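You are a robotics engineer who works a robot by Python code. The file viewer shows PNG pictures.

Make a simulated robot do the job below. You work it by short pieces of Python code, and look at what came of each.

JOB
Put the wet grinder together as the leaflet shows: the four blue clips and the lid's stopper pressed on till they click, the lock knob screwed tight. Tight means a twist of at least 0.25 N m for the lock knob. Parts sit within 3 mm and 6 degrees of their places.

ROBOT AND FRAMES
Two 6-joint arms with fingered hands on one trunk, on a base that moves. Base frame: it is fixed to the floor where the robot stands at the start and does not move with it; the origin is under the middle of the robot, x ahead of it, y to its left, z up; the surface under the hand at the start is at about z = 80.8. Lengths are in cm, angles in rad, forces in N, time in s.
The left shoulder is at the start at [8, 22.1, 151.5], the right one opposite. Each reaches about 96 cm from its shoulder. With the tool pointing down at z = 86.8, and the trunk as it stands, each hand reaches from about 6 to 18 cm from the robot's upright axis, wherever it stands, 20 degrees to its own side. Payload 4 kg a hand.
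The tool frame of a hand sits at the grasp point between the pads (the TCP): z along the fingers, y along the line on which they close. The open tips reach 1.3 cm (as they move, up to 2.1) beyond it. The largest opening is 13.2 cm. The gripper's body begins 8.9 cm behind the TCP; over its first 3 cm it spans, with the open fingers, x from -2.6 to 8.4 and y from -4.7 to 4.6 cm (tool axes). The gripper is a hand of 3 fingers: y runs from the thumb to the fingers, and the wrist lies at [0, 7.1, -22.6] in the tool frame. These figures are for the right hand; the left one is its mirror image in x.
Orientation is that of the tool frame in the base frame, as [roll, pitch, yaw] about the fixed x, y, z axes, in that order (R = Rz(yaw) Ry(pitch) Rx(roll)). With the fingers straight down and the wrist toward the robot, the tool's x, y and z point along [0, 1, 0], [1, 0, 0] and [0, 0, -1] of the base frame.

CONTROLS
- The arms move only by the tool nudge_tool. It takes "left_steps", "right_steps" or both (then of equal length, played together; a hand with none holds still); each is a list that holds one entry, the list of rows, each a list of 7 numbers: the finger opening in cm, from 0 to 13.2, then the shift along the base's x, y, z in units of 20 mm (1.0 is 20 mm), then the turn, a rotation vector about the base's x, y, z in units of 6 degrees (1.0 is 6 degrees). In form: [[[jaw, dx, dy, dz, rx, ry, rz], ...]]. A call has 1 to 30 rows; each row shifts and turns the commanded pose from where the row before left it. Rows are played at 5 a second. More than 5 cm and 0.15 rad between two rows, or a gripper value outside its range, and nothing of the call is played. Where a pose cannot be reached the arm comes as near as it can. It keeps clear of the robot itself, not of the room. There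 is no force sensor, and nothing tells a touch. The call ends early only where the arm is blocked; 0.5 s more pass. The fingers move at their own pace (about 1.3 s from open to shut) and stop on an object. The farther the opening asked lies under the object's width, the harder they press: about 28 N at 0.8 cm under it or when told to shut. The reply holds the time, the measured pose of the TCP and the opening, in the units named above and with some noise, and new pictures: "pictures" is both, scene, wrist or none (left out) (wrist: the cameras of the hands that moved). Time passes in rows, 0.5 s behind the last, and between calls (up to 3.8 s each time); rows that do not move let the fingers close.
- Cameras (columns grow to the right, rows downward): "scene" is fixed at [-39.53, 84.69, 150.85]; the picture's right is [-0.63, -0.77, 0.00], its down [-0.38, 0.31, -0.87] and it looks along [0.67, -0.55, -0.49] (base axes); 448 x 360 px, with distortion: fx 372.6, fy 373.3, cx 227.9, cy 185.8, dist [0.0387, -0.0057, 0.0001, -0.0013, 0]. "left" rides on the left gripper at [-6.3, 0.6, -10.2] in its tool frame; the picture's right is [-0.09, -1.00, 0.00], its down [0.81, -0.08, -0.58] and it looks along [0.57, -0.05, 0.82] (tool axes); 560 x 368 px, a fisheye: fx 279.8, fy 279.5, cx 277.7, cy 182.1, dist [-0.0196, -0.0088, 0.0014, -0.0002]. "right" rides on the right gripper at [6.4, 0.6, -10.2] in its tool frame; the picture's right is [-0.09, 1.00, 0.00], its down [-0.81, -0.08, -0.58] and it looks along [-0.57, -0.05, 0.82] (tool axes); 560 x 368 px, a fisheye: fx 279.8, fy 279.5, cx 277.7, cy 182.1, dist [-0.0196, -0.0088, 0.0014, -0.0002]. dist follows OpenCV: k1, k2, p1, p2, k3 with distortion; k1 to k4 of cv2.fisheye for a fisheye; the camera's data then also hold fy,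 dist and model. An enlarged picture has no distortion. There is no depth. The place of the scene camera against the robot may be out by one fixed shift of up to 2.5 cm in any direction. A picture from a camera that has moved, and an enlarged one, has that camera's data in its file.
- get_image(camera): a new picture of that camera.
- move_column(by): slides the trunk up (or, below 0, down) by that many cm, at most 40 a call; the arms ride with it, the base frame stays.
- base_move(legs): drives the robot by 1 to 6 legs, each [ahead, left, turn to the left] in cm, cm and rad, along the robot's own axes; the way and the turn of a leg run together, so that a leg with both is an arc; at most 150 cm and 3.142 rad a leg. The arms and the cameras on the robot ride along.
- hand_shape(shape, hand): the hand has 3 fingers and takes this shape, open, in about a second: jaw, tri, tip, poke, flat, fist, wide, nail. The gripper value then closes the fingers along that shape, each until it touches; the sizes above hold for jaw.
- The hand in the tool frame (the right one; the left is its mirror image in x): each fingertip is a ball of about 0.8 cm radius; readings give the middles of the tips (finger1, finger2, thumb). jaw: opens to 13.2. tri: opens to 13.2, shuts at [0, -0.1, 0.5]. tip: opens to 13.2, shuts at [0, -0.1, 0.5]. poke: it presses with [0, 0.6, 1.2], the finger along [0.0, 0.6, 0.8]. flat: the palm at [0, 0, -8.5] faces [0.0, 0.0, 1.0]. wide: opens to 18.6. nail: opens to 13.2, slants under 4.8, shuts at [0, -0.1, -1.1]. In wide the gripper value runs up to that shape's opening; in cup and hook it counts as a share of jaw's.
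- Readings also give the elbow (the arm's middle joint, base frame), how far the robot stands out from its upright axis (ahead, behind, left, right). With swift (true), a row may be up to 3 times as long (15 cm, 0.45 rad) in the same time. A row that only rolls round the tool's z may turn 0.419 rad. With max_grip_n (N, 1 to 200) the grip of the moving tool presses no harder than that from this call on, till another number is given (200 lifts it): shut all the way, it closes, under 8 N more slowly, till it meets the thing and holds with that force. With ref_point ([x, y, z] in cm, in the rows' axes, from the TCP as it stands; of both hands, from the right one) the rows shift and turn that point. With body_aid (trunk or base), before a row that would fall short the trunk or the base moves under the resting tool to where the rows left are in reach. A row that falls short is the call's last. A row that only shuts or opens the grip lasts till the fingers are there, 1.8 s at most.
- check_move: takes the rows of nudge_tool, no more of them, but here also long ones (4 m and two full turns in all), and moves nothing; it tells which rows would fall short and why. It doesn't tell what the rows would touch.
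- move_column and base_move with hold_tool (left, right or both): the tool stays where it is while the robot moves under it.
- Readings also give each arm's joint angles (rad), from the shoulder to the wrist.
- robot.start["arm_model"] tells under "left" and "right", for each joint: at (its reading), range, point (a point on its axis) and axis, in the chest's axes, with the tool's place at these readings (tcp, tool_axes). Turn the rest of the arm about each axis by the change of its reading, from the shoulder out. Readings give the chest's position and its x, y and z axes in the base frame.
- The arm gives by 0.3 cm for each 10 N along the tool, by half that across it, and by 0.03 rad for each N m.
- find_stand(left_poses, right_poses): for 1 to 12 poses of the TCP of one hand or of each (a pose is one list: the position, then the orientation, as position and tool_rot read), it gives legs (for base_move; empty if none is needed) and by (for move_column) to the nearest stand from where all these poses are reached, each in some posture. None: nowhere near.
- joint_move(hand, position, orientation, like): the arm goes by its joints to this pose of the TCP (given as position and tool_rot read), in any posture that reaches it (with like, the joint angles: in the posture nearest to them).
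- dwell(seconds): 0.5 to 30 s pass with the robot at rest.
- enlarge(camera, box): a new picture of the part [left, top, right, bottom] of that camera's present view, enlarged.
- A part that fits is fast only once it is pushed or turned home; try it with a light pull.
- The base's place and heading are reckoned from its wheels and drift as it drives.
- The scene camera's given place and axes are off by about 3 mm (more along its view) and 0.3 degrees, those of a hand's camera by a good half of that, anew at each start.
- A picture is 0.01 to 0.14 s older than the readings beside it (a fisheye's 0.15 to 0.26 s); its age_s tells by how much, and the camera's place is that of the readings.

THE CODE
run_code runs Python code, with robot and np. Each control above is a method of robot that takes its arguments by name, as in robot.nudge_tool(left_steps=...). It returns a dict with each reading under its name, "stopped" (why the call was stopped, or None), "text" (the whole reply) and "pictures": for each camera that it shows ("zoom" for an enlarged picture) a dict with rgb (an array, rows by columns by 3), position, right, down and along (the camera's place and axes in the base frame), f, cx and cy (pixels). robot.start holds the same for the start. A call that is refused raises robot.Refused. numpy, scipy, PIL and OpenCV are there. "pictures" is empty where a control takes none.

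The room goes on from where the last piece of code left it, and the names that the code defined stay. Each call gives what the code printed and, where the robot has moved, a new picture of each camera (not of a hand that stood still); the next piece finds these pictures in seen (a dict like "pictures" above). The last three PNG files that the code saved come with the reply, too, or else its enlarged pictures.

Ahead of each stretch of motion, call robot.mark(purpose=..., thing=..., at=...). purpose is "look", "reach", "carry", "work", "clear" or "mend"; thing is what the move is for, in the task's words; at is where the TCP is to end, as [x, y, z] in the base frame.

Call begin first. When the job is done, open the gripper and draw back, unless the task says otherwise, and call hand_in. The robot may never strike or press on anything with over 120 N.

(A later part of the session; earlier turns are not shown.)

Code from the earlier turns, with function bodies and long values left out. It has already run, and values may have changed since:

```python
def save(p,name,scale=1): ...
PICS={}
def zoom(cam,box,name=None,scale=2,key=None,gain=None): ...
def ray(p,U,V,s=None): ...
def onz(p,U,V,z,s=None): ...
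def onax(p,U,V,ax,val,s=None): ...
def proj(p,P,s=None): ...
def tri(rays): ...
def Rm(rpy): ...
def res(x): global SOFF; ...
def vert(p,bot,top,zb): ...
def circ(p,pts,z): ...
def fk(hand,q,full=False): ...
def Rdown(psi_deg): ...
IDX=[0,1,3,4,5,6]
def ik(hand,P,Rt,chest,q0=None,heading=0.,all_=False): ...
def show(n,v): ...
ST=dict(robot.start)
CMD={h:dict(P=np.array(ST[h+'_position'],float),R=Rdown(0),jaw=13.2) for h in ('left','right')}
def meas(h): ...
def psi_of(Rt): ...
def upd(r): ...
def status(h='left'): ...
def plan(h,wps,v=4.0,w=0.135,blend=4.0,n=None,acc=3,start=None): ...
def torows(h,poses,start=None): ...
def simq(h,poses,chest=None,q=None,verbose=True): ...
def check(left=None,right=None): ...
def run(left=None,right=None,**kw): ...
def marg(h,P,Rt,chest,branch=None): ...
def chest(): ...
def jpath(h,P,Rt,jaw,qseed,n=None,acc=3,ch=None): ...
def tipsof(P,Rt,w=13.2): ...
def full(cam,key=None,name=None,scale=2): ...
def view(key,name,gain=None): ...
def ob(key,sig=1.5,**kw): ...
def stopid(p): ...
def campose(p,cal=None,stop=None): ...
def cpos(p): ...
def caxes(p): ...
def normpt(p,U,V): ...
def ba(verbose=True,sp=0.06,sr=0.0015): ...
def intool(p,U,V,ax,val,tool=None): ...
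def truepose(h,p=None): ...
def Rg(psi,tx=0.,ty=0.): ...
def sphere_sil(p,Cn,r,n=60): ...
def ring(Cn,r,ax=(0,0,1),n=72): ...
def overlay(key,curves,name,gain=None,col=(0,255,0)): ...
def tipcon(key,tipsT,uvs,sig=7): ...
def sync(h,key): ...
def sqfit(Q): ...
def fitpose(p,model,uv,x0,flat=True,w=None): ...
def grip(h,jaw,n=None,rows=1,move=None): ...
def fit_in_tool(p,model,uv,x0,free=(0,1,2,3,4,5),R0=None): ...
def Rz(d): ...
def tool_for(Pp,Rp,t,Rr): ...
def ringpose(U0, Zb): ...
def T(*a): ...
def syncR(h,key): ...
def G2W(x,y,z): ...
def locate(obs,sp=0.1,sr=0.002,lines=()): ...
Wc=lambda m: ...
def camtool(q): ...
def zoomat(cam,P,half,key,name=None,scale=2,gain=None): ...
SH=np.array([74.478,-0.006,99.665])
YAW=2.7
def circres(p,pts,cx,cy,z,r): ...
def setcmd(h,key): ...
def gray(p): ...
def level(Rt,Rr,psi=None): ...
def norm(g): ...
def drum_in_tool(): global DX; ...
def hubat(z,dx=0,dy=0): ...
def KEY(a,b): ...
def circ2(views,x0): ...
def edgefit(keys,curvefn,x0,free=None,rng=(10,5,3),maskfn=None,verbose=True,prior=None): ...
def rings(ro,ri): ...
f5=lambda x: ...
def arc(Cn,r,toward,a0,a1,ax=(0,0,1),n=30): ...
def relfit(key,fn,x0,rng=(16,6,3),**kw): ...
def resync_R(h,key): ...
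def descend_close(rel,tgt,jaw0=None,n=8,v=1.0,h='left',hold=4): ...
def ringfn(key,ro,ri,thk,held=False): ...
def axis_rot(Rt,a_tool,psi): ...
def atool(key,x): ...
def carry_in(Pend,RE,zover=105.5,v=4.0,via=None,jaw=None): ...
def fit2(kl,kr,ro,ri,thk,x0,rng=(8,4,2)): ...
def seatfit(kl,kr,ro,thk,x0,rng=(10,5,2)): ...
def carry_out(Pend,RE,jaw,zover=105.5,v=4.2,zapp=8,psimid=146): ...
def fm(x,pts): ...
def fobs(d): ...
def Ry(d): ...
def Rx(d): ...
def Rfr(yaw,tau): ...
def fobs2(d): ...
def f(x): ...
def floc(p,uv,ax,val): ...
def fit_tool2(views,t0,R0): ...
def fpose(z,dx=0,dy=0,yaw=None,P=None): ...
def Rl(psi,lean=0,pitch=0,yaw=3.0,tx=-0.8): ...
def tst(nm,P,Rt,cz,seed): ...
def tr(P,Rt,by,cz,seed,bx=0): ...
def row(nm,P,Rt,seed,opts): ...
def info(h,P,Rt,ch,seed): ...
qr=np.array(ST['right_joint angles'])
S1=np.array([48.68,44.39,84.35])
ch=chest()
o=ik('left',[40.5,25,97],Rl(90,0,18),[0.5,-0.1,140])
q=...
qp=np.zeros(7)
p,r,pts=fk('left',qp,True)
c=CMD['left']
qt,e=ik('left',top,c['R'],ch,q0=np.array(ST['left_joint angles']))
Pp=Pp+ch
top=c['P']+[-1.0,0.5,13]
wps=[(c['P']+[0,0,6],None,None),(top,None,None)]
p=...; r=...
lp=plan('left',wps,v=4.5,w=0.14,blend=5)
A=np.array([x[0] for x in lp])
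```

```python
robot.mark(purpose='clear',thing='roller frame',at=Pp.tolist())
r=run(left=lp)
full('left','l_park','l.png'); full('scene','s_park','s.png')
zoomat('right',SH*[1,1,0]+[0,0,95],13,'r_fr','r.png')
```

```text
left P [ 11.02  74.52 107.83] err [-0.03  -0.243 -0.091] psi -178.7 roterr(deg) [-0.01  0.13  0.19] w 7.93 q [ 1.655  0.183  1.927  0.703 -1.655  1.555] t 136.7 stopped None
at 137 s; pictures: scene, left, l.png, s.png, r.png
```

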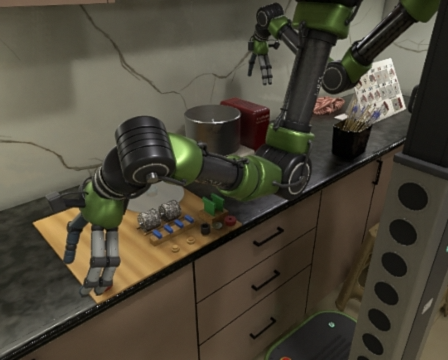

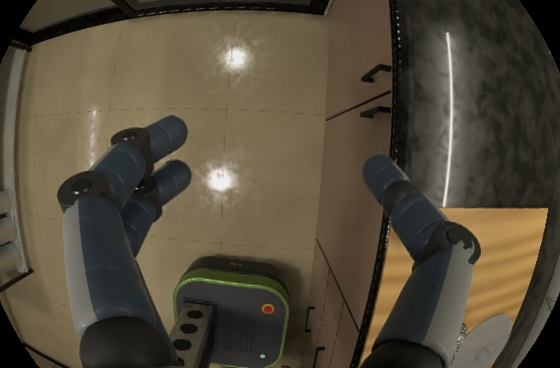

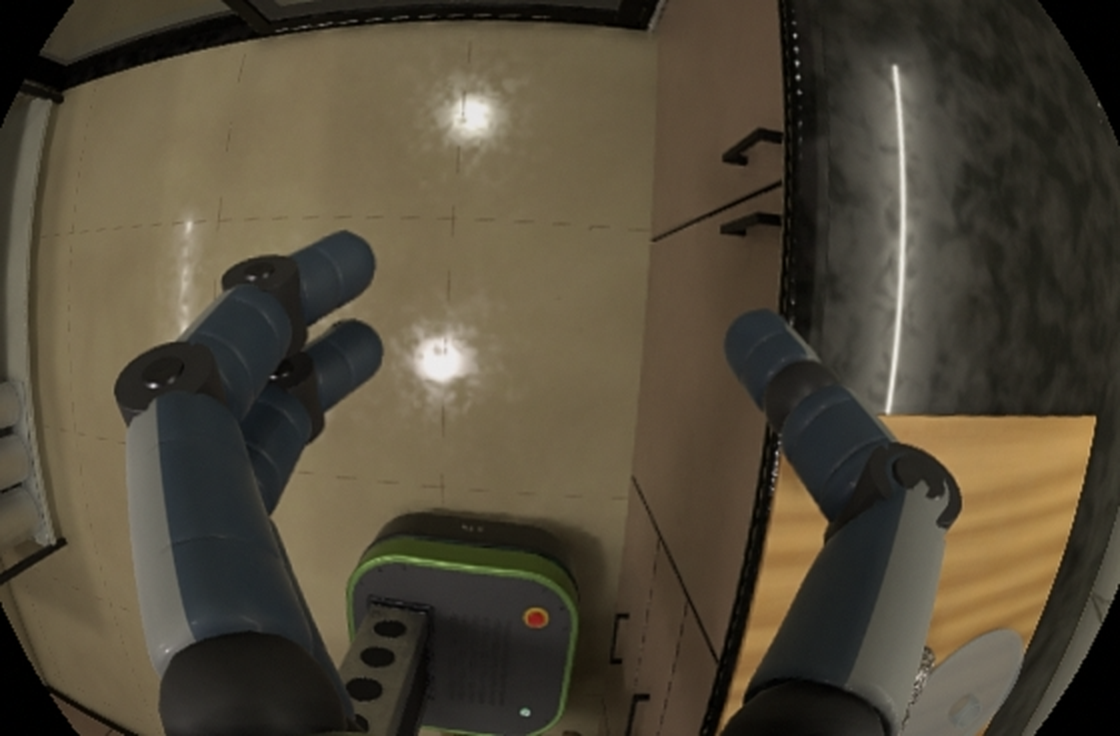

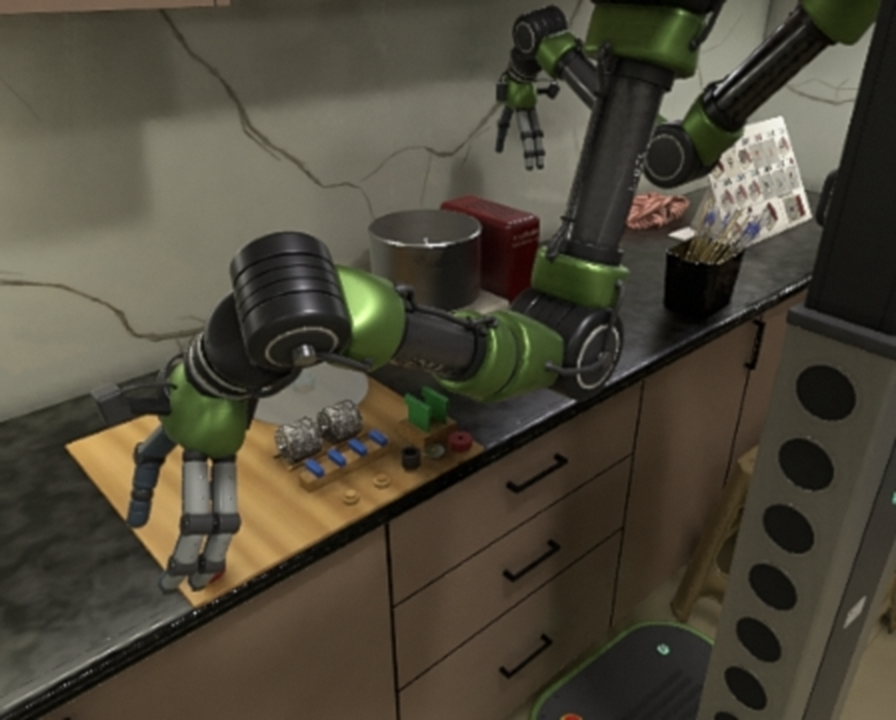

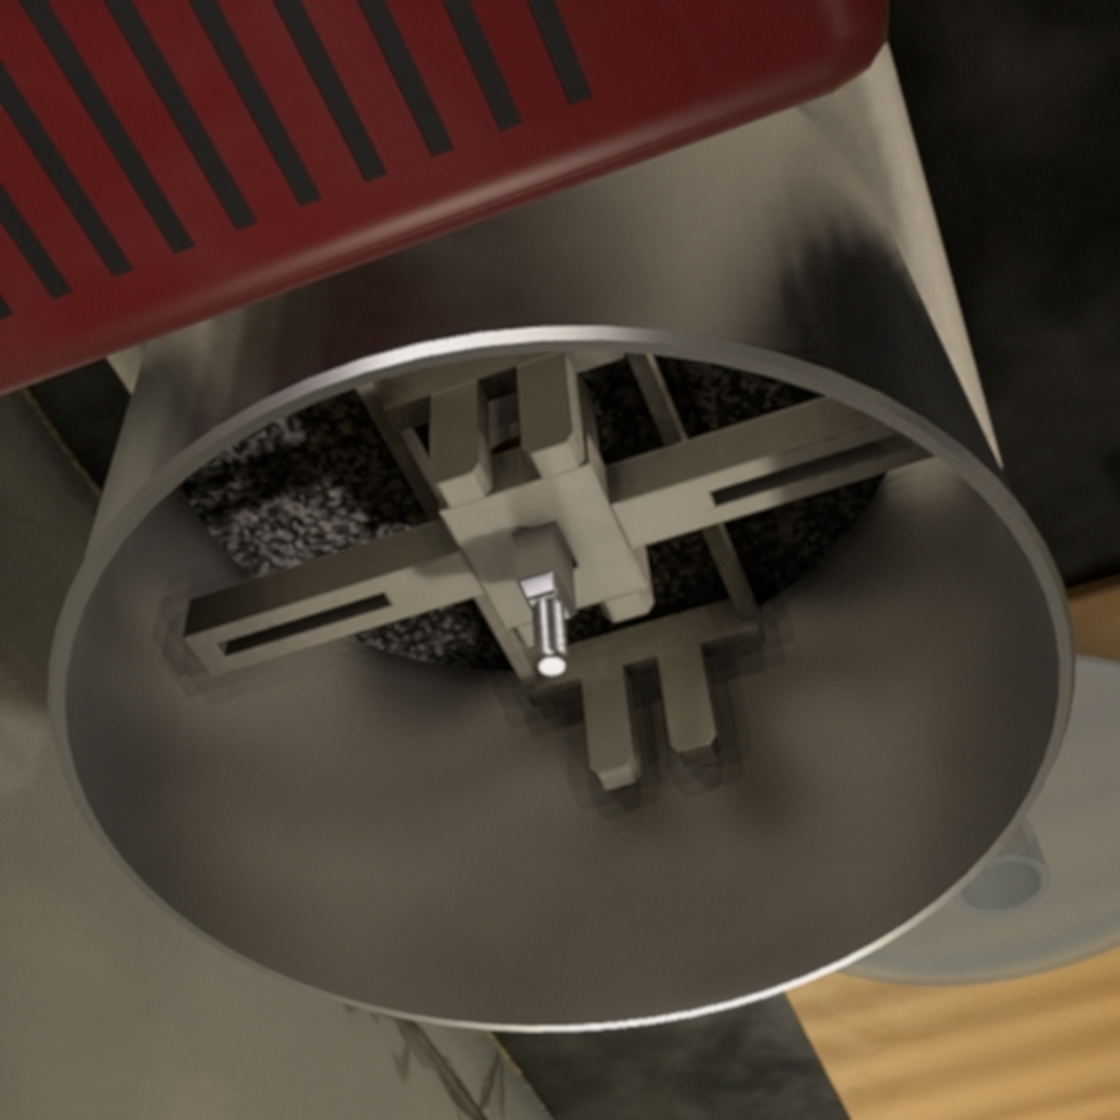

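```python
def rect(x0,x1,y0,y1,z,n=12,f=None):
    f=f or G2W; c=[(x0,y0),(x1,y0),(x1,y1),(x0,y1)]; out=[]
    for a,b in zip(c,c[1:]+c[:1]): out.append(np.array([f(a[0]+(b[0]-a[0])*t,a[1]+(b[1]-a[1])*t,z) for t in np.linspace(0.1,0.9,n)]))
    return out
def frame_curves(f=None):
    cs=rect(-2,2,-2.26,2.26,95.52,f=f)
    for sx in (1,-1):
        cs+=rect(sx*4.44,sx*9.4,-0.27,0.27,95.52,f=f)+rect(sx*2,sx*10.1,-0.8,0.8,95.52,f=f)
        for sy in (1,-1):
            cs+=rect(sx*0.77,sx*1.92,sy*2.3,sy*3.12,95.52,f=f)+rect(sx*0.77,sx*1.92,sy*8.72,sy*9.49,95.52,f=f)
    return cs
overlay('r_fr',frame_curves(),'r.png',gain=0.7)
robot.mark(purpose='reach',thing='first stone',at=[48.7,44.4,90])
r=upd(robot.move_column(by=-27.5,hold_tool='right')); print(r['text'][:600]); status('right'); status('left'); print(chest())
```

```text
clock: 141.4
left_position: [10.99, 74.58, 80.46]
left_tool_rot: [3.109, 0.483, -1.563]
left_gripper_width: 7.93
left_shape: jaw
left_fingertips: [[-1.2, 4.79, 0.52], [1.17, 4.75, 0.4], [-0.04, -5.01, 0.39]]
left_joint angles: [1.655, 0.185, 0.0, 1.925, 0.703, -1.655, 1.555]
left_elbow: [7.05, 32.43, 86.46]
right_position: [69.43, -19.55, 113.97]
right_tool_rot: [-3.14, 0.0, -1.833]
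right_gripper_width: 13.19
right_shape: jaw
right_fingertips: [[1.15, 7.4, 0.49], [-1.22, 7.33, 0.47], [0.04, -7.53, 0.43]]
right_joint angles: [-0.079, 1.086, 0.0, 1.562, -0.234, -1.965, -2.967]
right_elbow: [42.6
right P [ 69.43 -19.55 113.97] err [-0.07 -0.05 -0.03] psi 165.0 roterr(deg) [-0.02 -0.09 -0.02] w 13.19 q [-0.079  1.086  1.562 -0.234 -1.965 -2.967] t 141.4 stopped None
left P [10.99 74.58 80.46] err [ -0.06   -0.183 -27.461] psi -178.7 roterr(deg) [-0.01  0.13  0.19] w 7.93 q [ 1.655  0.185  1.925  0.703 -1.655  1.555] t 141.4 stopped None
[  0.26   0.08 122.51]
at 141 s; pictures: scene, left, r.png
```

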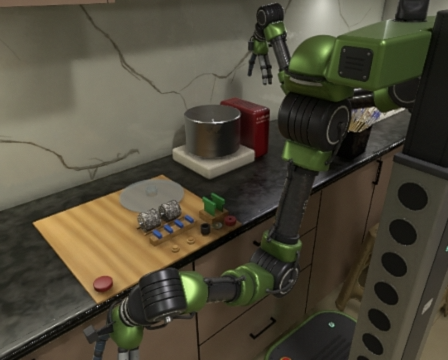

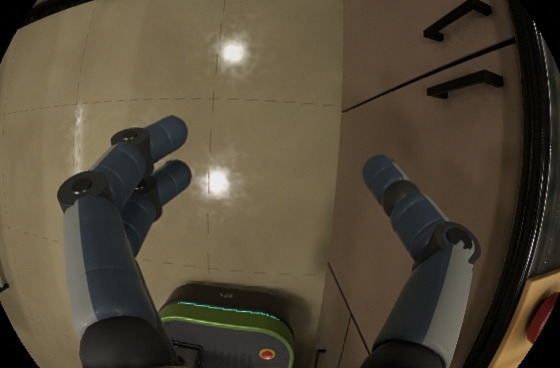

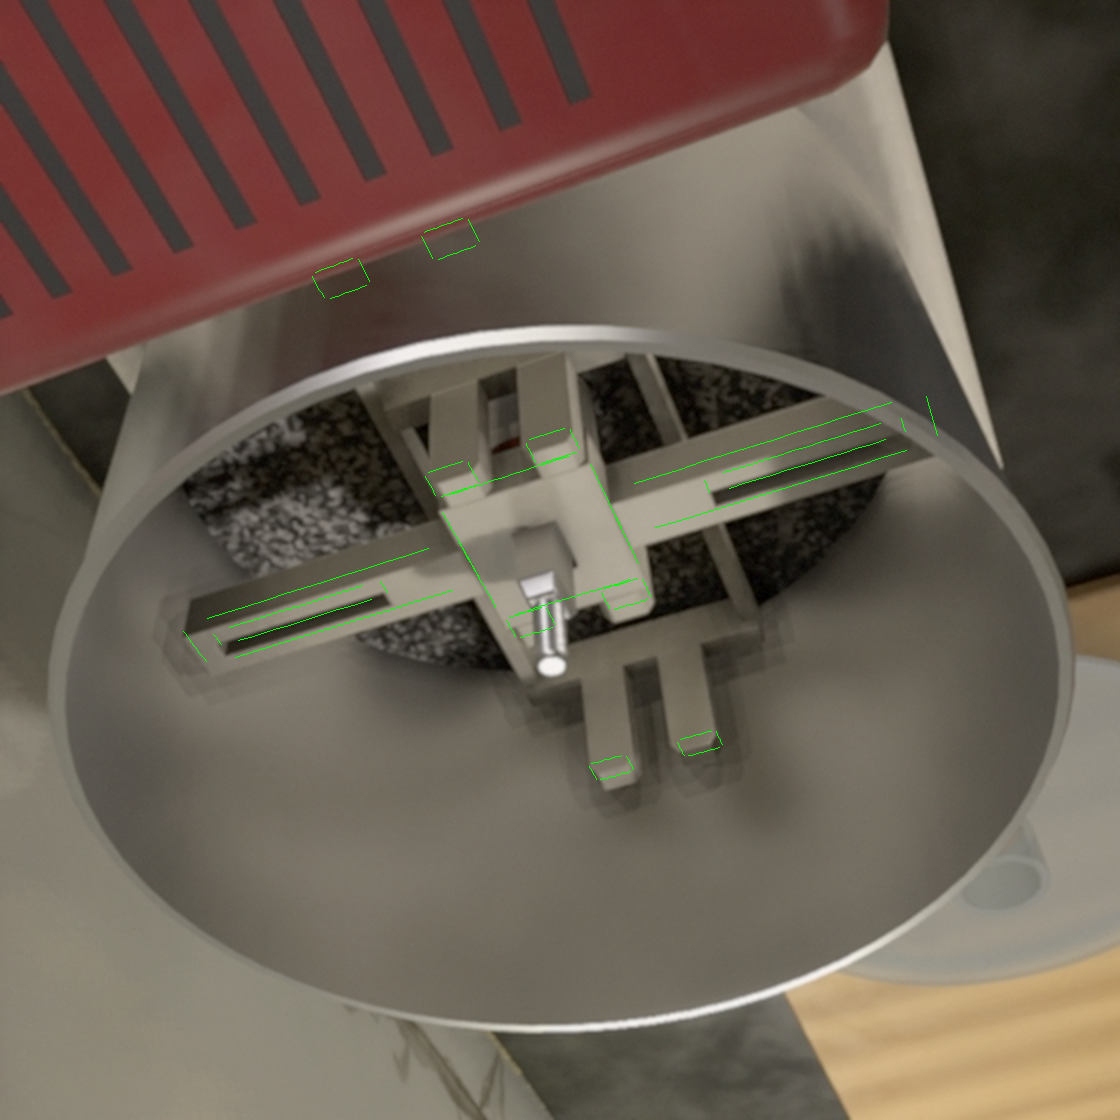

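```python
CMD['left']['P']=CMD['left']['P']-[0,0,27.5]
RS1=Rl(180,-14,0)
G1=S1+[0,0,0.5]-RS1@np.array([0,0,0.45])
H1=G1+[0,-1.2,5.5]
wps=[([64,2,108],Rl(176,-8,0),None),([54,30,99],RS1,8.0),(H1,None,None)]
rp=plan('right',wps,v=4.5,blend=6); q=simq('right',rp); A=np.array([x[0] for x in rp]); print(A.round(1))
check(right=rp)
```

```text
right rows 18 max ik err 0.00 at 17 
 min [-1.047  0.882  0.747 -0.463 -1.964 -2.953] 
 max [-0.105  1.076  1.641 -0.181 -1.267 -2.046] 
 end [-1.047  1.07   0.747 -0.463 -1.267 -2.046]
[[ 69.1 -18.1 113.6]
 [ 68.4 -15.4 112.9]
 [ 67.4 -11.3 111.7]
 [ 66.3  -7.2 110.6]
 [ 65.3  -3.  109.4]
 [ 64.2   1.  108.2]
 [ 62.9   5.1 107. ]
 [ 61.5   9.  105.7]
 [ 60.1  13.  104.5]
 [ 58.7  17.  103.2]
 [ 57.2  20.9 101.9]
 [ 55.8  24.9 100.6]
 [ 54.4  28.8  99.2]
 [ 53.   32.5  97.4]
 [ 51.6  36.   95.2]
 [ 50.1  39.6  93. ]
 [ 49.2  41.9  91.5]
 [ 48.7  43.1  90.8]]
every row is in reach
right fingertips at the last pose, as now bent (base frame): [[41.4, 41.6, 90.1], [41.2, 43.9, 90.7], [56.2, 43.6, 90.3]]
at 141 s; pictures: scene
```

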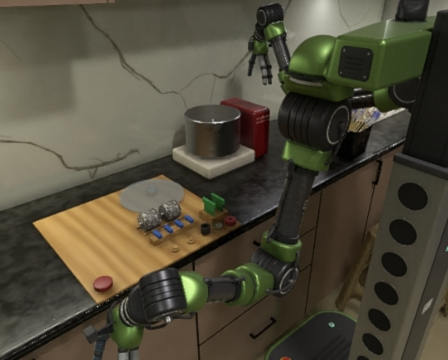

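```python
robot.mark(purpose='reach',thing='first stone',at=G1.tolist())
r=run(right=rp); print(ST['right_fingertips'],chest())
p=full('right','r_s1f','r.png'); p['tool']=camtool(p)
zoomat('right',S1+[0,-2,0],8,'r_s1','z.png')
```

```text
right P [48.83 42.9  90.7 ] err [ 0.138 -0.182 -0.087] psi -176.8 roterr(deg) [-0.19 -0.09  0.01] w 8.05 q [-1.047  1.038  0.82  -0.463 -1.3   -2.063] t 145.8 stopped None
[[1.27, 4.87, 0.52], [-1.2, 4.82, 0.53], [-0.03, -4.9, 0.43]] [  0.15   0.23 122.57]
at 146 s; pictures: scene, right, r.png, z.png
```

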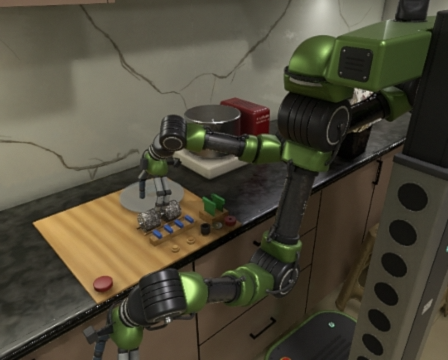

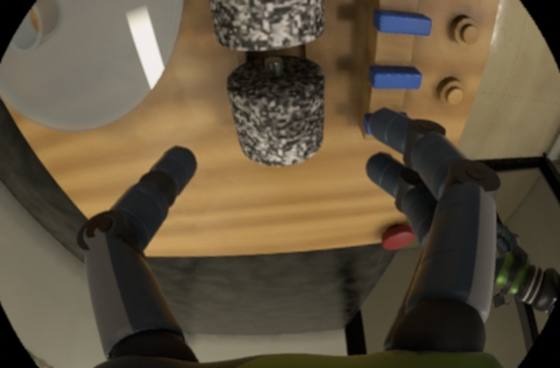

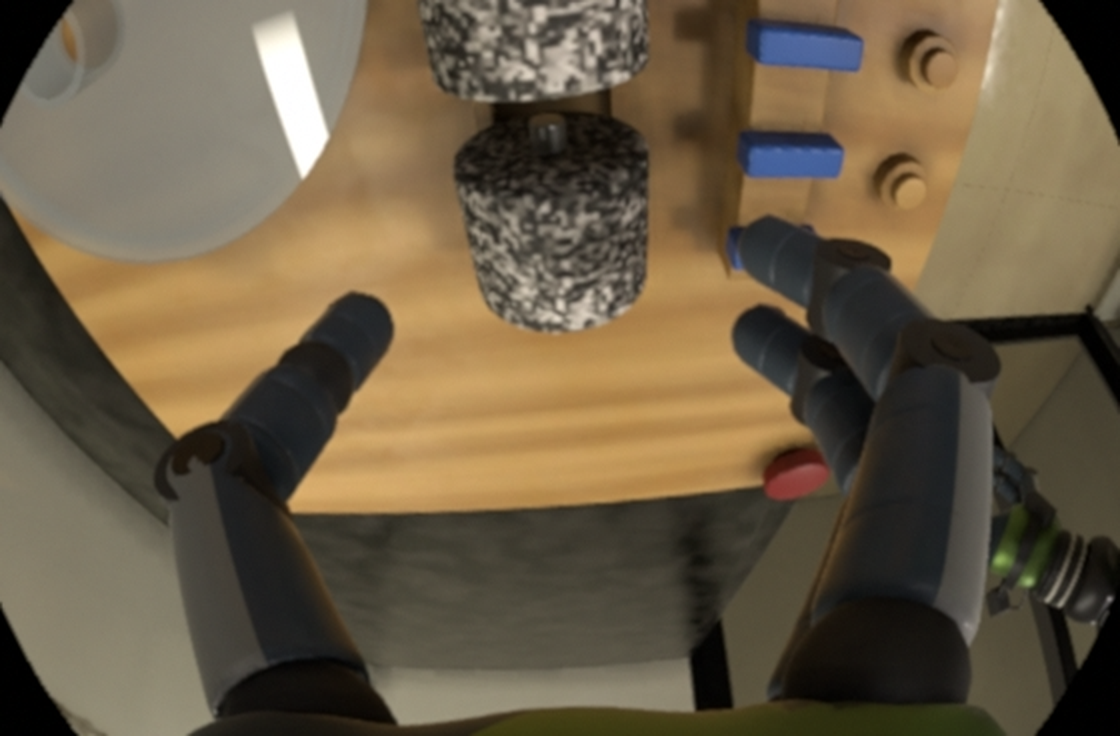

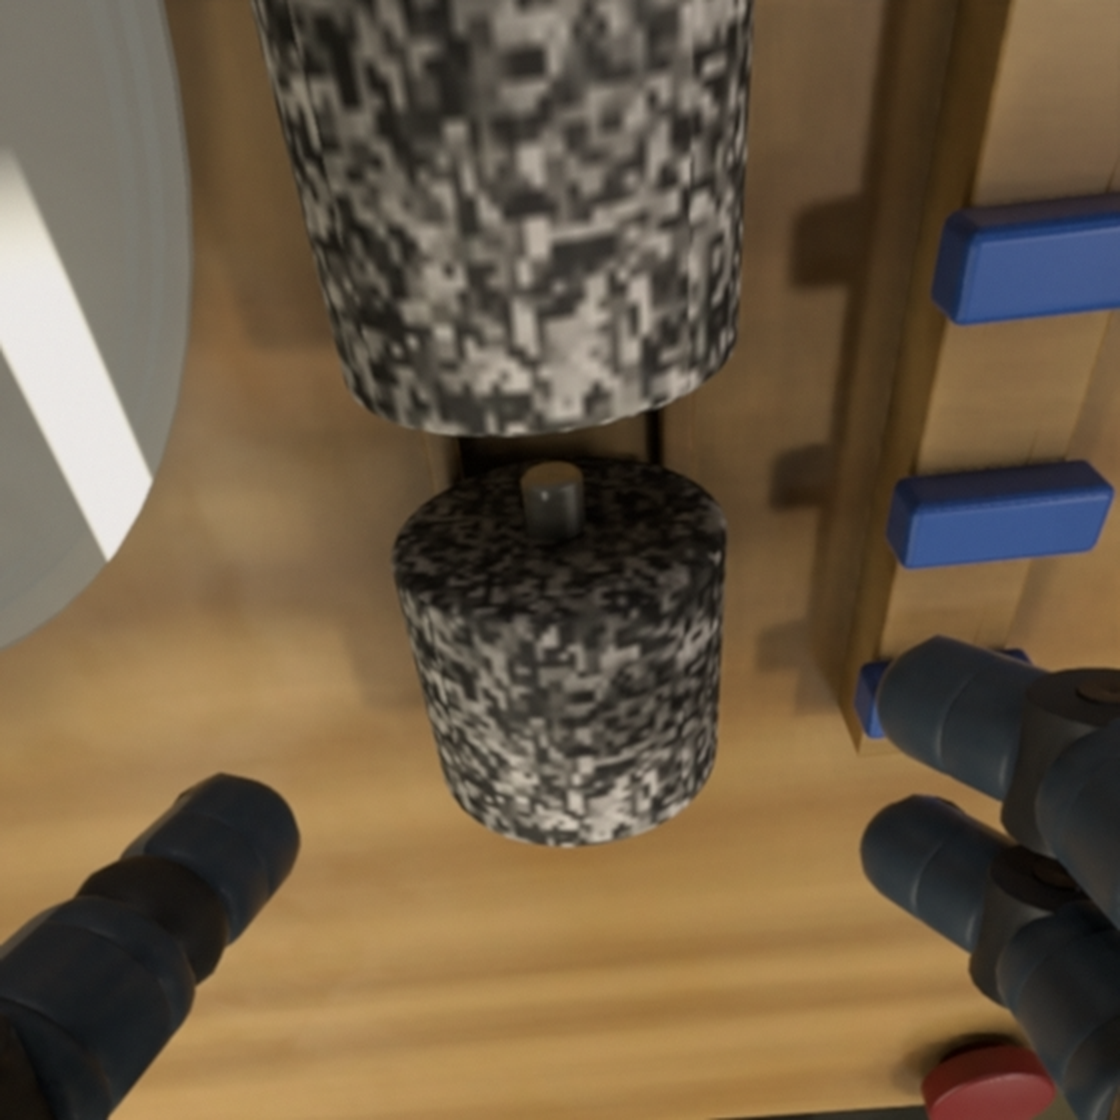

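```python
def stone_curves(key,C,yaw,R=2.9,L=2.5,Lt=3.425,tilt=0.,rs=0.5,near=-1):
    p=PICS[key]; o=cpos(p); Rr=Rz(yaw)@Rx(tilt); a=Rr[:,1]; C=np.array(C)
    v=o-C; v=v-a*(v@a); d=np.linalg.norm(v); e1=v/d; e2=np.cross(a,e1)
    cs=[]; al=np.arccos(R/d)
    for s in (1,-1):
        n=e1*np.cos(al)+s*e2*np.sin(al); cs.append(np.array([C+R*n+a*t for t in np.linspace(-L+0.3,L-0.3,25)]))
    th=np.linspace(-al+0.1,al-0.1,40); cs.append(np.array([C-near*a*L+R*(e1*np.cos(t)+e2*np.sin(t)) for t in th]))
    th=np.linspace(al,2*np.pi-al,40); cs.append(np.array([C+near*a*L+R*(e1*np.cos(t)+e2*np.sin(t)) for t in th]))
    th=np.linspace(0,2*np.pi,30); cs.append(np.array([C+near*a*Lt+rs*(e1*np.cos(t)+e2*np.sin(t)) for t in th]))
    return cs
def sph(key,C,r=0.8,n=40):
    o=cpos(PICS[key]); v=np.array(C)-o; d=np.linalg.norm(v); v/=d; e1=np.cross(v,[0.3,0.5,0.8]); e1/=np.linalg.norm(e1); e2=np.cross(v,e1)
    return np.array([C-v*r*r/d+r*np.sqrt(1-r*r/d/d)*(e1*np.cos(t)+e2*np.sin(t)) for t in np.linspace(0,2*np.pi,n)])
def tips_curves(key,tips=None,r=0.8):
    p=PICS[key]; P,Rt=truepose(p['cam'],p); tips=p['tips'] if tips is None else tips
    return [sph(key,P+Rt@np.array(t),r) for t in tips]
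x,rel,it=relfit('r_s1',lambda x:stone_curves('r_s1',x[:3],x[3],R=x[4])[:3]+stone_curves('r_s1',x[:3],x[3],R=x[4])[4:],np.r_[S1,3.2,2.9],free=[0,1,2,3],rng=(12,6,3))
overlay('r_s1',stone_curves('r_s1',x[:3],x[3])+tips_curves('r_s1'),'z.png',gain=0.7)
print(PICS['r_s1']['tool'][0],PICS['r_s1']['read'][0],CMD['right']['P'])
```

```text
edgefit [48.592 44.587 83.997  3.596  2.9  ] inl 0.62 n 120
rel [-0.146  1.604 -6.748] in tool [ 0.038 -0.021  6.937]
[48.738 42.983 90.744] [48.83 42.9  90.7 ] [48.692 43.082 90.787]
at 146 s; pictures: z.png
```

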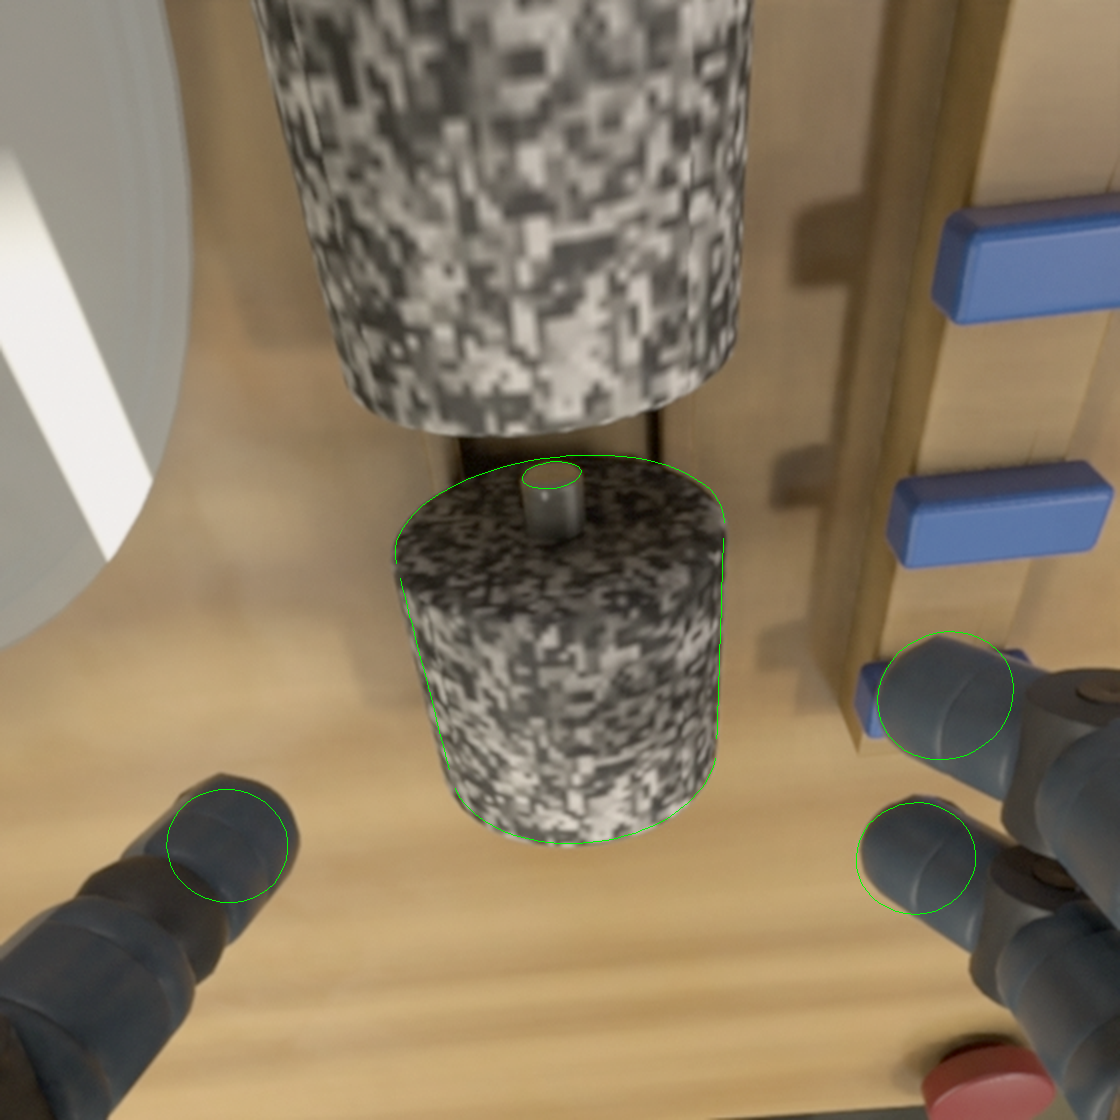

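```python
fn=lambda x:stone_curves('r_s1',x[:3],x[3],R=x[4],L=x[5],Lt=x[5]+0.92)[:3]+stone_curves('r_s1',x[:3],x[3],R=x[4],L=x[5],Lt=x[5]+0.92)[4:]
x,rel,it=relfit('r_s1',fn,np.r_[48.6,44.45,84.3,3.2,2.85,2.47],free=[0,1,4,5],rng=(8,4,3))
RST,LST=x[4],x[5]
tgt=np.array([0,0,0.47])+CMD['right']['R'].T@np.array([0,0,-0.5]); print(tgt)
c=CMD['right']; G=c['P']+rel-c['R']@tgt; print(G)
robot.mark(purpose='reach',thing='first stone',at=G.tolist())
descend_close(rel,tgt,jaw0=6.9,n=20,v=1.5,h='right',hold=3)
zoomat('right',S1+[0,0,0],7,'r_s1g','z.png')
```

```text
edgefit [48.633 44.387 84.3    3.2    2.884  2.433] inl 0.63 n 120
rel [-0.105  1.404 -6.444] in tool [ 0.162 -0.047  6.594]
[ 0.121 -0.007  0.955]
[48.6   44.373 85.298]
right P [48.52 44.41 85.13] err [-0.08   0.037 -0.168] psi -176.8 roterr(deg) [-0.19 -0.09  0.01] w 5.25 q [-1.059  1.086  0.564 -0.506 -1.121 -1.948] t 149.5 stopped None
[[1.25, 3.52, 0.5], [-1.17, 3.36, 0.55], [0.0, -3.42, 0.35]]
at 149 s; pictures: scene, right, z.png
```

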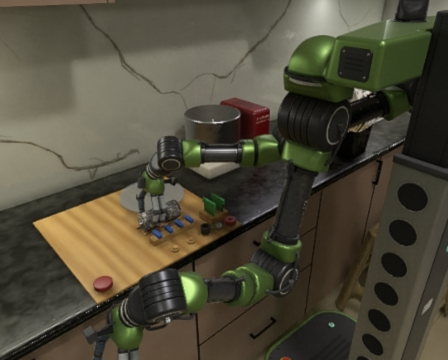

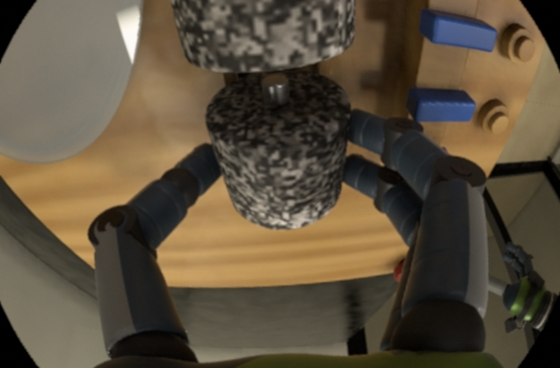

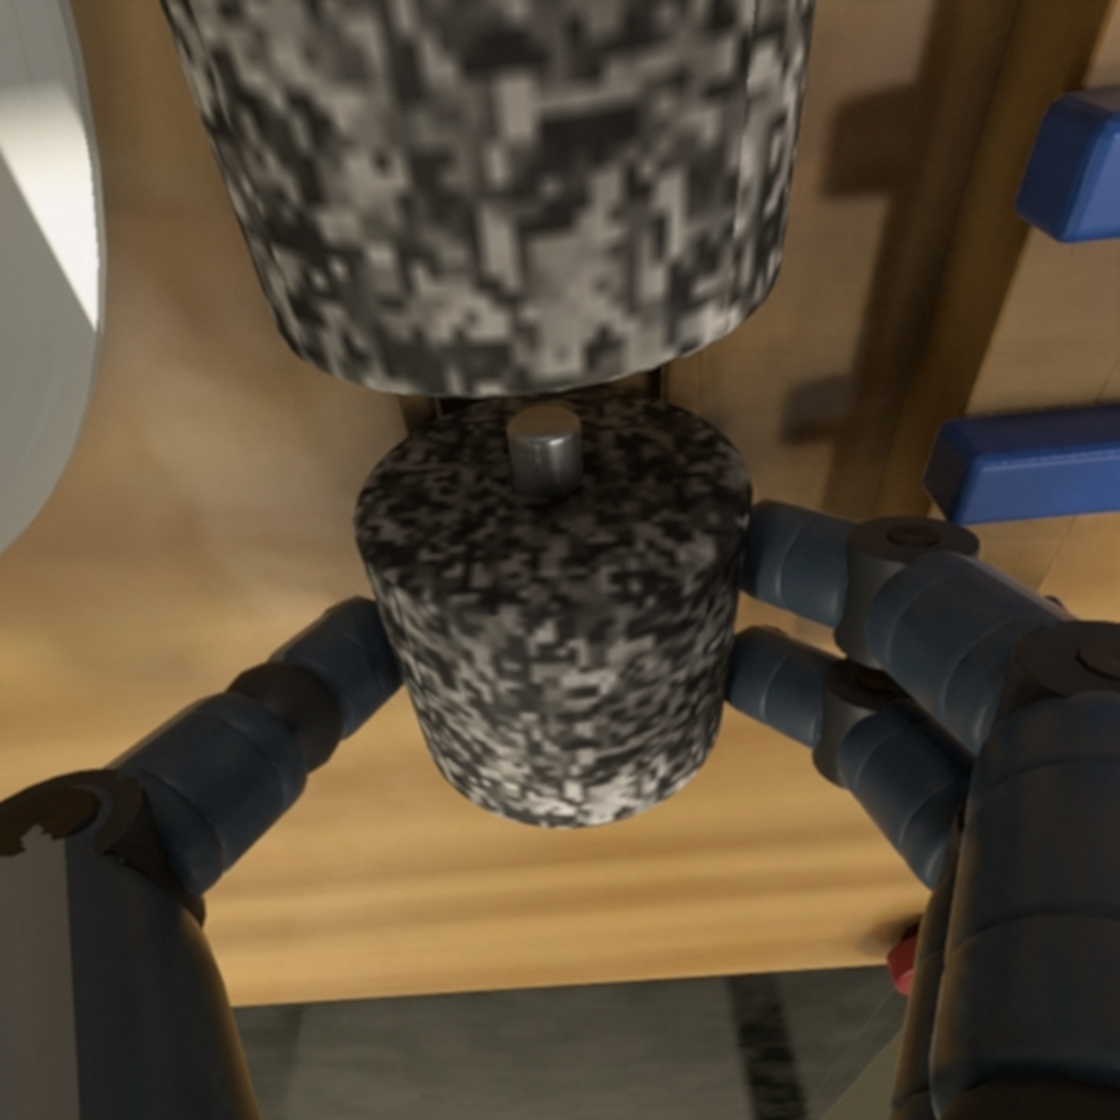

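```python
def fit_stone(key,C0,yaw=3.0,tilt=0.,free=(0,1,2,3,4)):
    def fn(x):
        cs=stone_curves(key,x[:3],x[3],R=RST,L=LST,Lt=LST+0.92,tilt=x[4]); return cs[:3]+cs[4:]
    return relfit(key,fn,np.r_[C0,yaw,tilt],free=list(free),rng=(12,6,3))+(fn,)
P0,R0=truepose('right',PICS['r_s1g'])
x,rel,it,fn=fit_stone('r_s1g',P0+R0@tgt,free=(0,1,2,3)); tS=it.copy()
c=CMD['right']; RP=Rl(180,-14,0,yaw=YAW)
Pov=G2W(0,5.92,99.4)-RP@tS; print(Pov)
wps=[(c['P']+[0,0,7],None,None),([63,22,106.5],RP,None),(Pov+[-0.6,0.2,7.6],None,None),(Pov,None,None)]
rp=plan('right',wps,v=3.6,blend=4); simq('right',rp); A=np.array([x[0] for x in rp]); print(A.round(1))
```

```text
edgefit [48.6   44.314 84.404  2.779  0.   ] inl 0.65 n 120
rel [-0.089 -0.181 -0.852] in tool [0.374 0.089 0.787]
[ 74.291   6.084 100.253]
right rows 20 max ik err 0.00 at 1 
 min [-1.055  1.011  0.525 -0.5   -1.633 -2.748] 
 max [-0.357  1.118  1.268 -0.015 -1.115 -1.951] 
 end [-0.357  1.011  1.158 -0.015 -1.453 -2.748]
[[ 48.6  44.4  86.5]
 [ 48.6  44.4  88.8]
 [ 49.   43.7  91.9]
 [ 50.3  41.7  94. ]
 [ 52.   39.   95.7]
 [ 53.7  36.4  97.4]
 [ 55.4  33.8  99. ]
 [ 57.1  31.1 100.7]
 [ 58.8  28.5 102.4]
 [ 60.5  25.9 104. ]
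 [ 62.2  23.2 105.6]
 [ 64.1  20.4 106.5]
 [ 66.   17.5 106.9]
 [ 68.   14.6 107.1]
 [ 70.   11.7 107.4]
 [ 72.    8.8 107.6]
 [ 73.4   6.8 106.6]
 [ 74.    6.2 103.8]
 [ 74.2   6.1 101.4]
 [ 74.3   6.1 100.3]]
at 149 s; pictures: none, as the robot has not moved
```

```python
wps=[(c['P']+[0,0,7],None,None),([63,22,107.2],RP,None),(Pov+[-0.4,0.0,8.0],None,None),(Pov,None,None)]
rp=plan('right',wps,v=3.6,blend=4)
robot.mark(purpose='carry',thing='first stone',at=(Pov-[0,0,6.8]).tolist())
r=run(right=rp); print(ST['right_fingertips'],chest())
p=full('right','r_h1f','r.png'); p['tool']=camtool(p)
zoomat('right',G2W(0,3.5,97),6,'r_h1','z.png',gain=0.7)
```

```text
right P [ 74.09   6.03 100.34] err [-0.201 -0.054  0.087] psi -176.9 roterr(deg) [-0.19  0.03  0.16] w 5.24 q [-0.358  0.995  1.21  -0.014 -1.48  -2.752] t 154.3 stopped None
[[1.25, 3.52, 0.5], [-1.17, 3.36, 0.55], [0.0, -3.42, 0.35]] [  0.37   0.15 122.63]
at 154 s; pictures: scene, right, r.png, z.png
```

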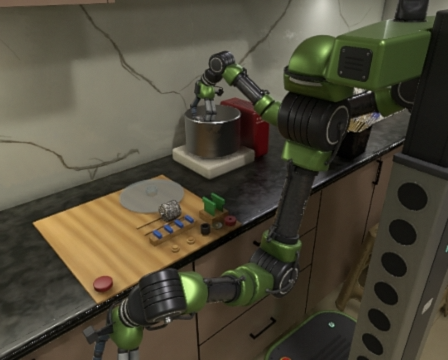

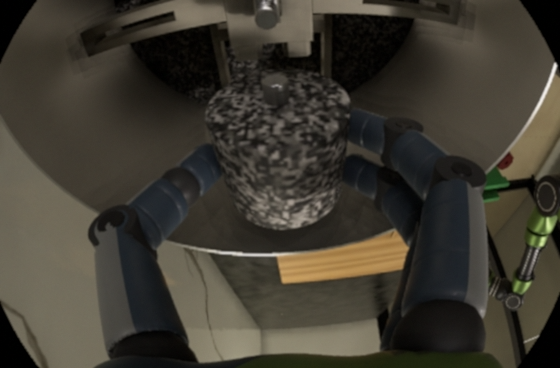

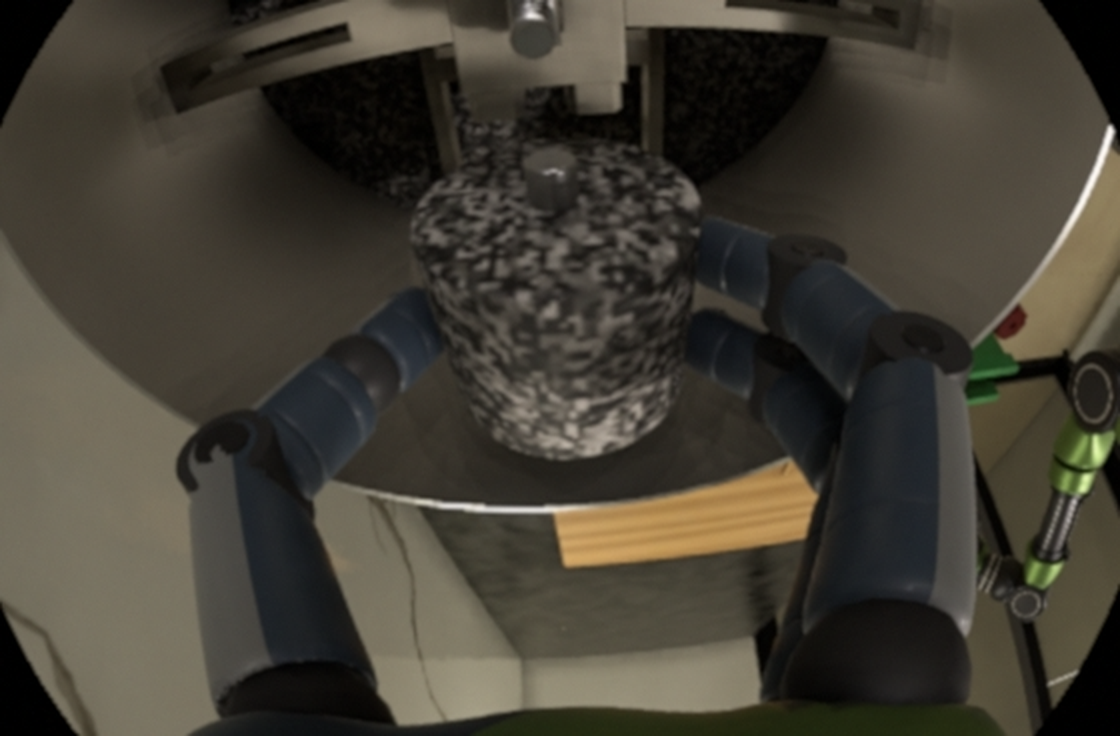

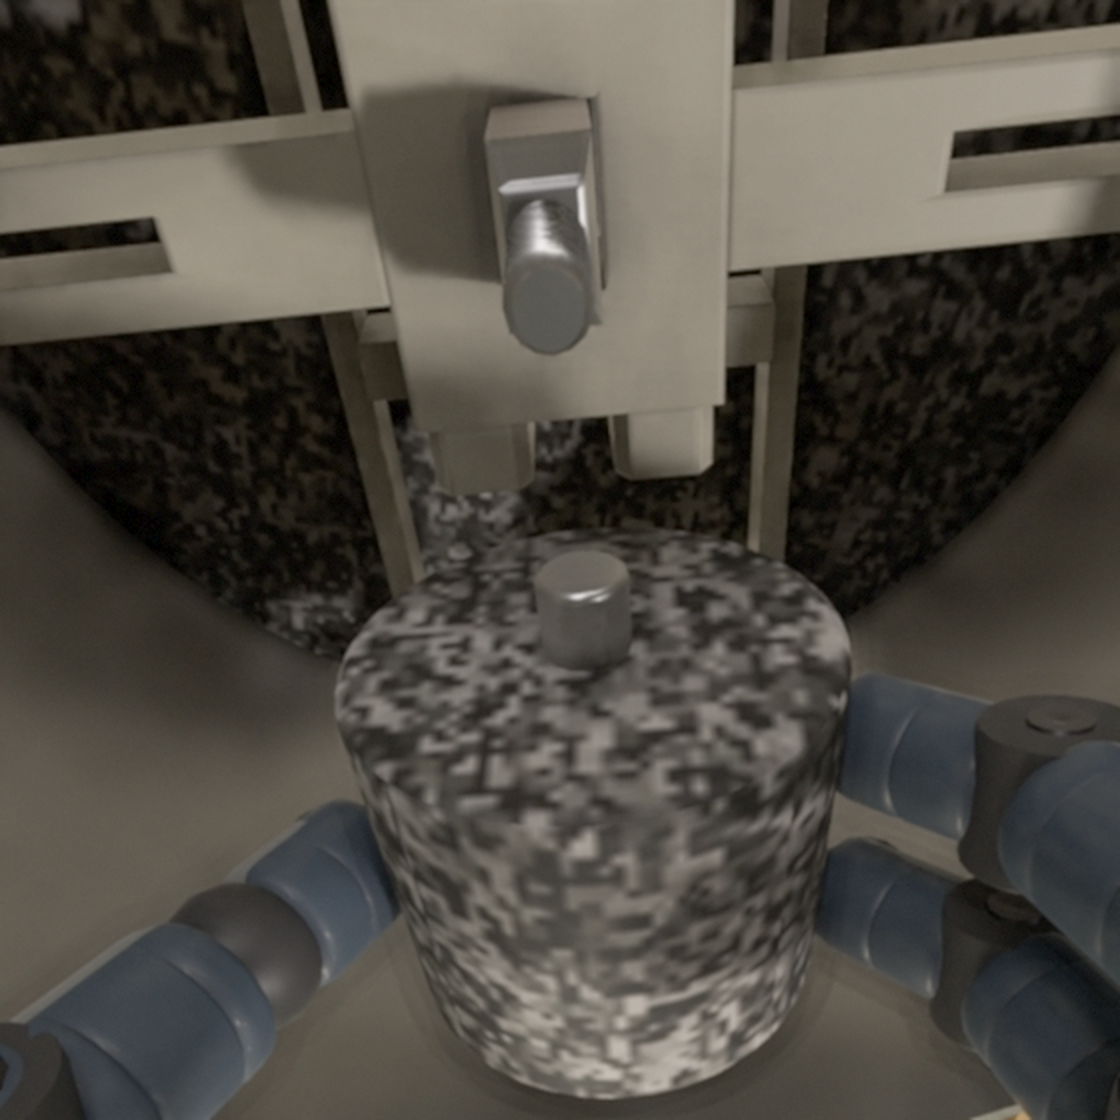

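```python
k='r_h1'
obs=[(k,SH*[1,1,0]+[0,0,99.665],547,305),(k,G2W(2,2.26,95.52),412,432),(k,G2W(-2,2.26,95.52),724,403),(k,G2W(4.44,-0.27,95.52),154,217),(k,G2W(4.44,0.27,95.52),174,273),(k,G2W(-4.44,-0.27,95.52),954,131),(k,G2W(-4.44,0.27,95.52),945,194),(k,G2W(2,0.8,95.52),388,306),(k,G2W(-2,0.8,95.52),728,271)]
locate(obs)
for _,P,U,V in obs: print((Rz(-YAW)@(onz(PICS[k],U,V,P[2])-SH*[1,1,0])).round(2))
for U,V in [(534,424),(535,470),(608,418),(613,466),(449,493),(630,478),(700,473)]: print('prong',(Rz(-YAW)@(onz(PICS[k],U,V,95.35)-SH*[1,1,0])).round(2))
P0,R0=truepose('right',PICS[k]); print(P0)
x,rel,it,fn=fit_stone(k,P0+R0@tS,free=(0,1,2,3))
W2G=lambda P:Rz(-YAW)@(np.array(P)-SH*[1,1,0])
print('stone in G',W2G(x[:3]),'yaw',x[3])
overlay(k,frame_curves()+stone_curves(k,x[:3],x[3],R=RST,L=LST,Lt=LST+0.92),'z.png',gain=0.7)
```

```text
stop [ 0.094  0.051 -0.18 ] [-0.525 -0.176  0.211] res(cm) [ 0.02  0.1   0.06  0.01 -0.02  0.   -0.02 -0.02 -0.02 -0.01 -0.01 -0.02 -0.02 -0.03  0.03 -0.03 -0.03 -0.02]
[ 0.01 -0.09 99.66]
[ 2.06  2.24 95.52]
[-2.02  2.26 95.52]
[ 4.43 -0.25 95.52]
[ 4.42  0.28 95.52]
[-4.45 -0.25 95.52]
[-4.46  0.3  95.52]
[ 2.03  0.82 95.52]
[-2.03  0.82 95.52]
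prong [ 0.47  2.35 95.35]
prong [ 0.53  2.93 95.35]
prong [-0.52  2.36 95.35]
prong [-0.54  2.98 95.35]
prong [ 1.75  3.13 95.35]
prong [-0.77  3.16 95.35]
prong [-1.73  3.18 95.35]
[ 74.243   5.993 100.082]
edgefit [74.153  5.828 99.192  3.066  0.   ] inl 0.62 n 120
rel [-0.09  -0.165 -0.891] in tool [0.359 0.09  0.831]
stone in G [-0.05   5.843 99.192] yaw 3.0656137230271927
at 154 s; pictures: z.png
```

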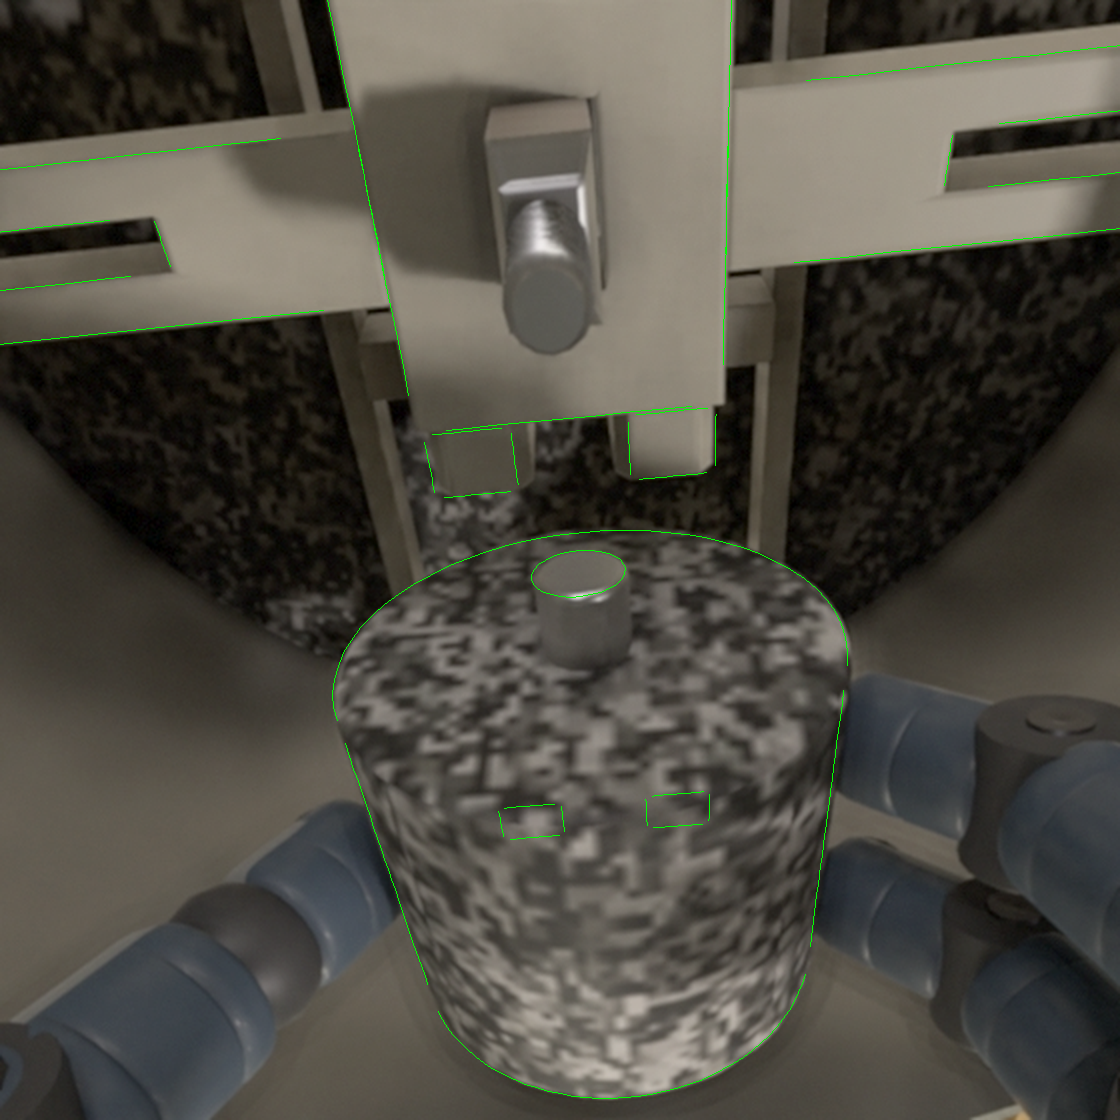

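```python
c=CMD['right']; g=W2G(x[:3]); d=Rz(YAW)@(np.array([0,5.92,92.68])-g+[0.02,0,0]); print(d)
Rn=Rz(-0.3)@c['R']
wps=[(c['P']+[d[0],d[1],-1.6],Rn,None),(c['P']+d,None,None)]
rp=plan('right',wps,v=0.85,blend=0.5,acc=2)
robot.mark(purpose='carry',thing='first stone',at=(c['P']+d).tolist())
r=run(right=rp); print(ST['right_fingertips'])
p=full('right','r_p1f','r.png'); p['tool']=camtool(p)
zoomat('right',G2W(0,3.5,94.5),5,'r_p1','z.png',gain=0.7)
```

```text
[ 0.066  0.08  -6.512]
right P [74.32  6.05 93.88] err [-0.037 -0.115  0.139] psi -177.4 roterr(deg) [-0.3  -0.09 -0.02] w 5.21 q [-0.358  0.908  1.176 -0.021 -1.365 -2.744] t 157.2 stopped None
[[1.25, 3.52, 0.5], [-1.17, 3.36, 0.55], [0.0, -3.42, 0.35]]
at 157 s; pictures: scene, right, r.png, z.png
```

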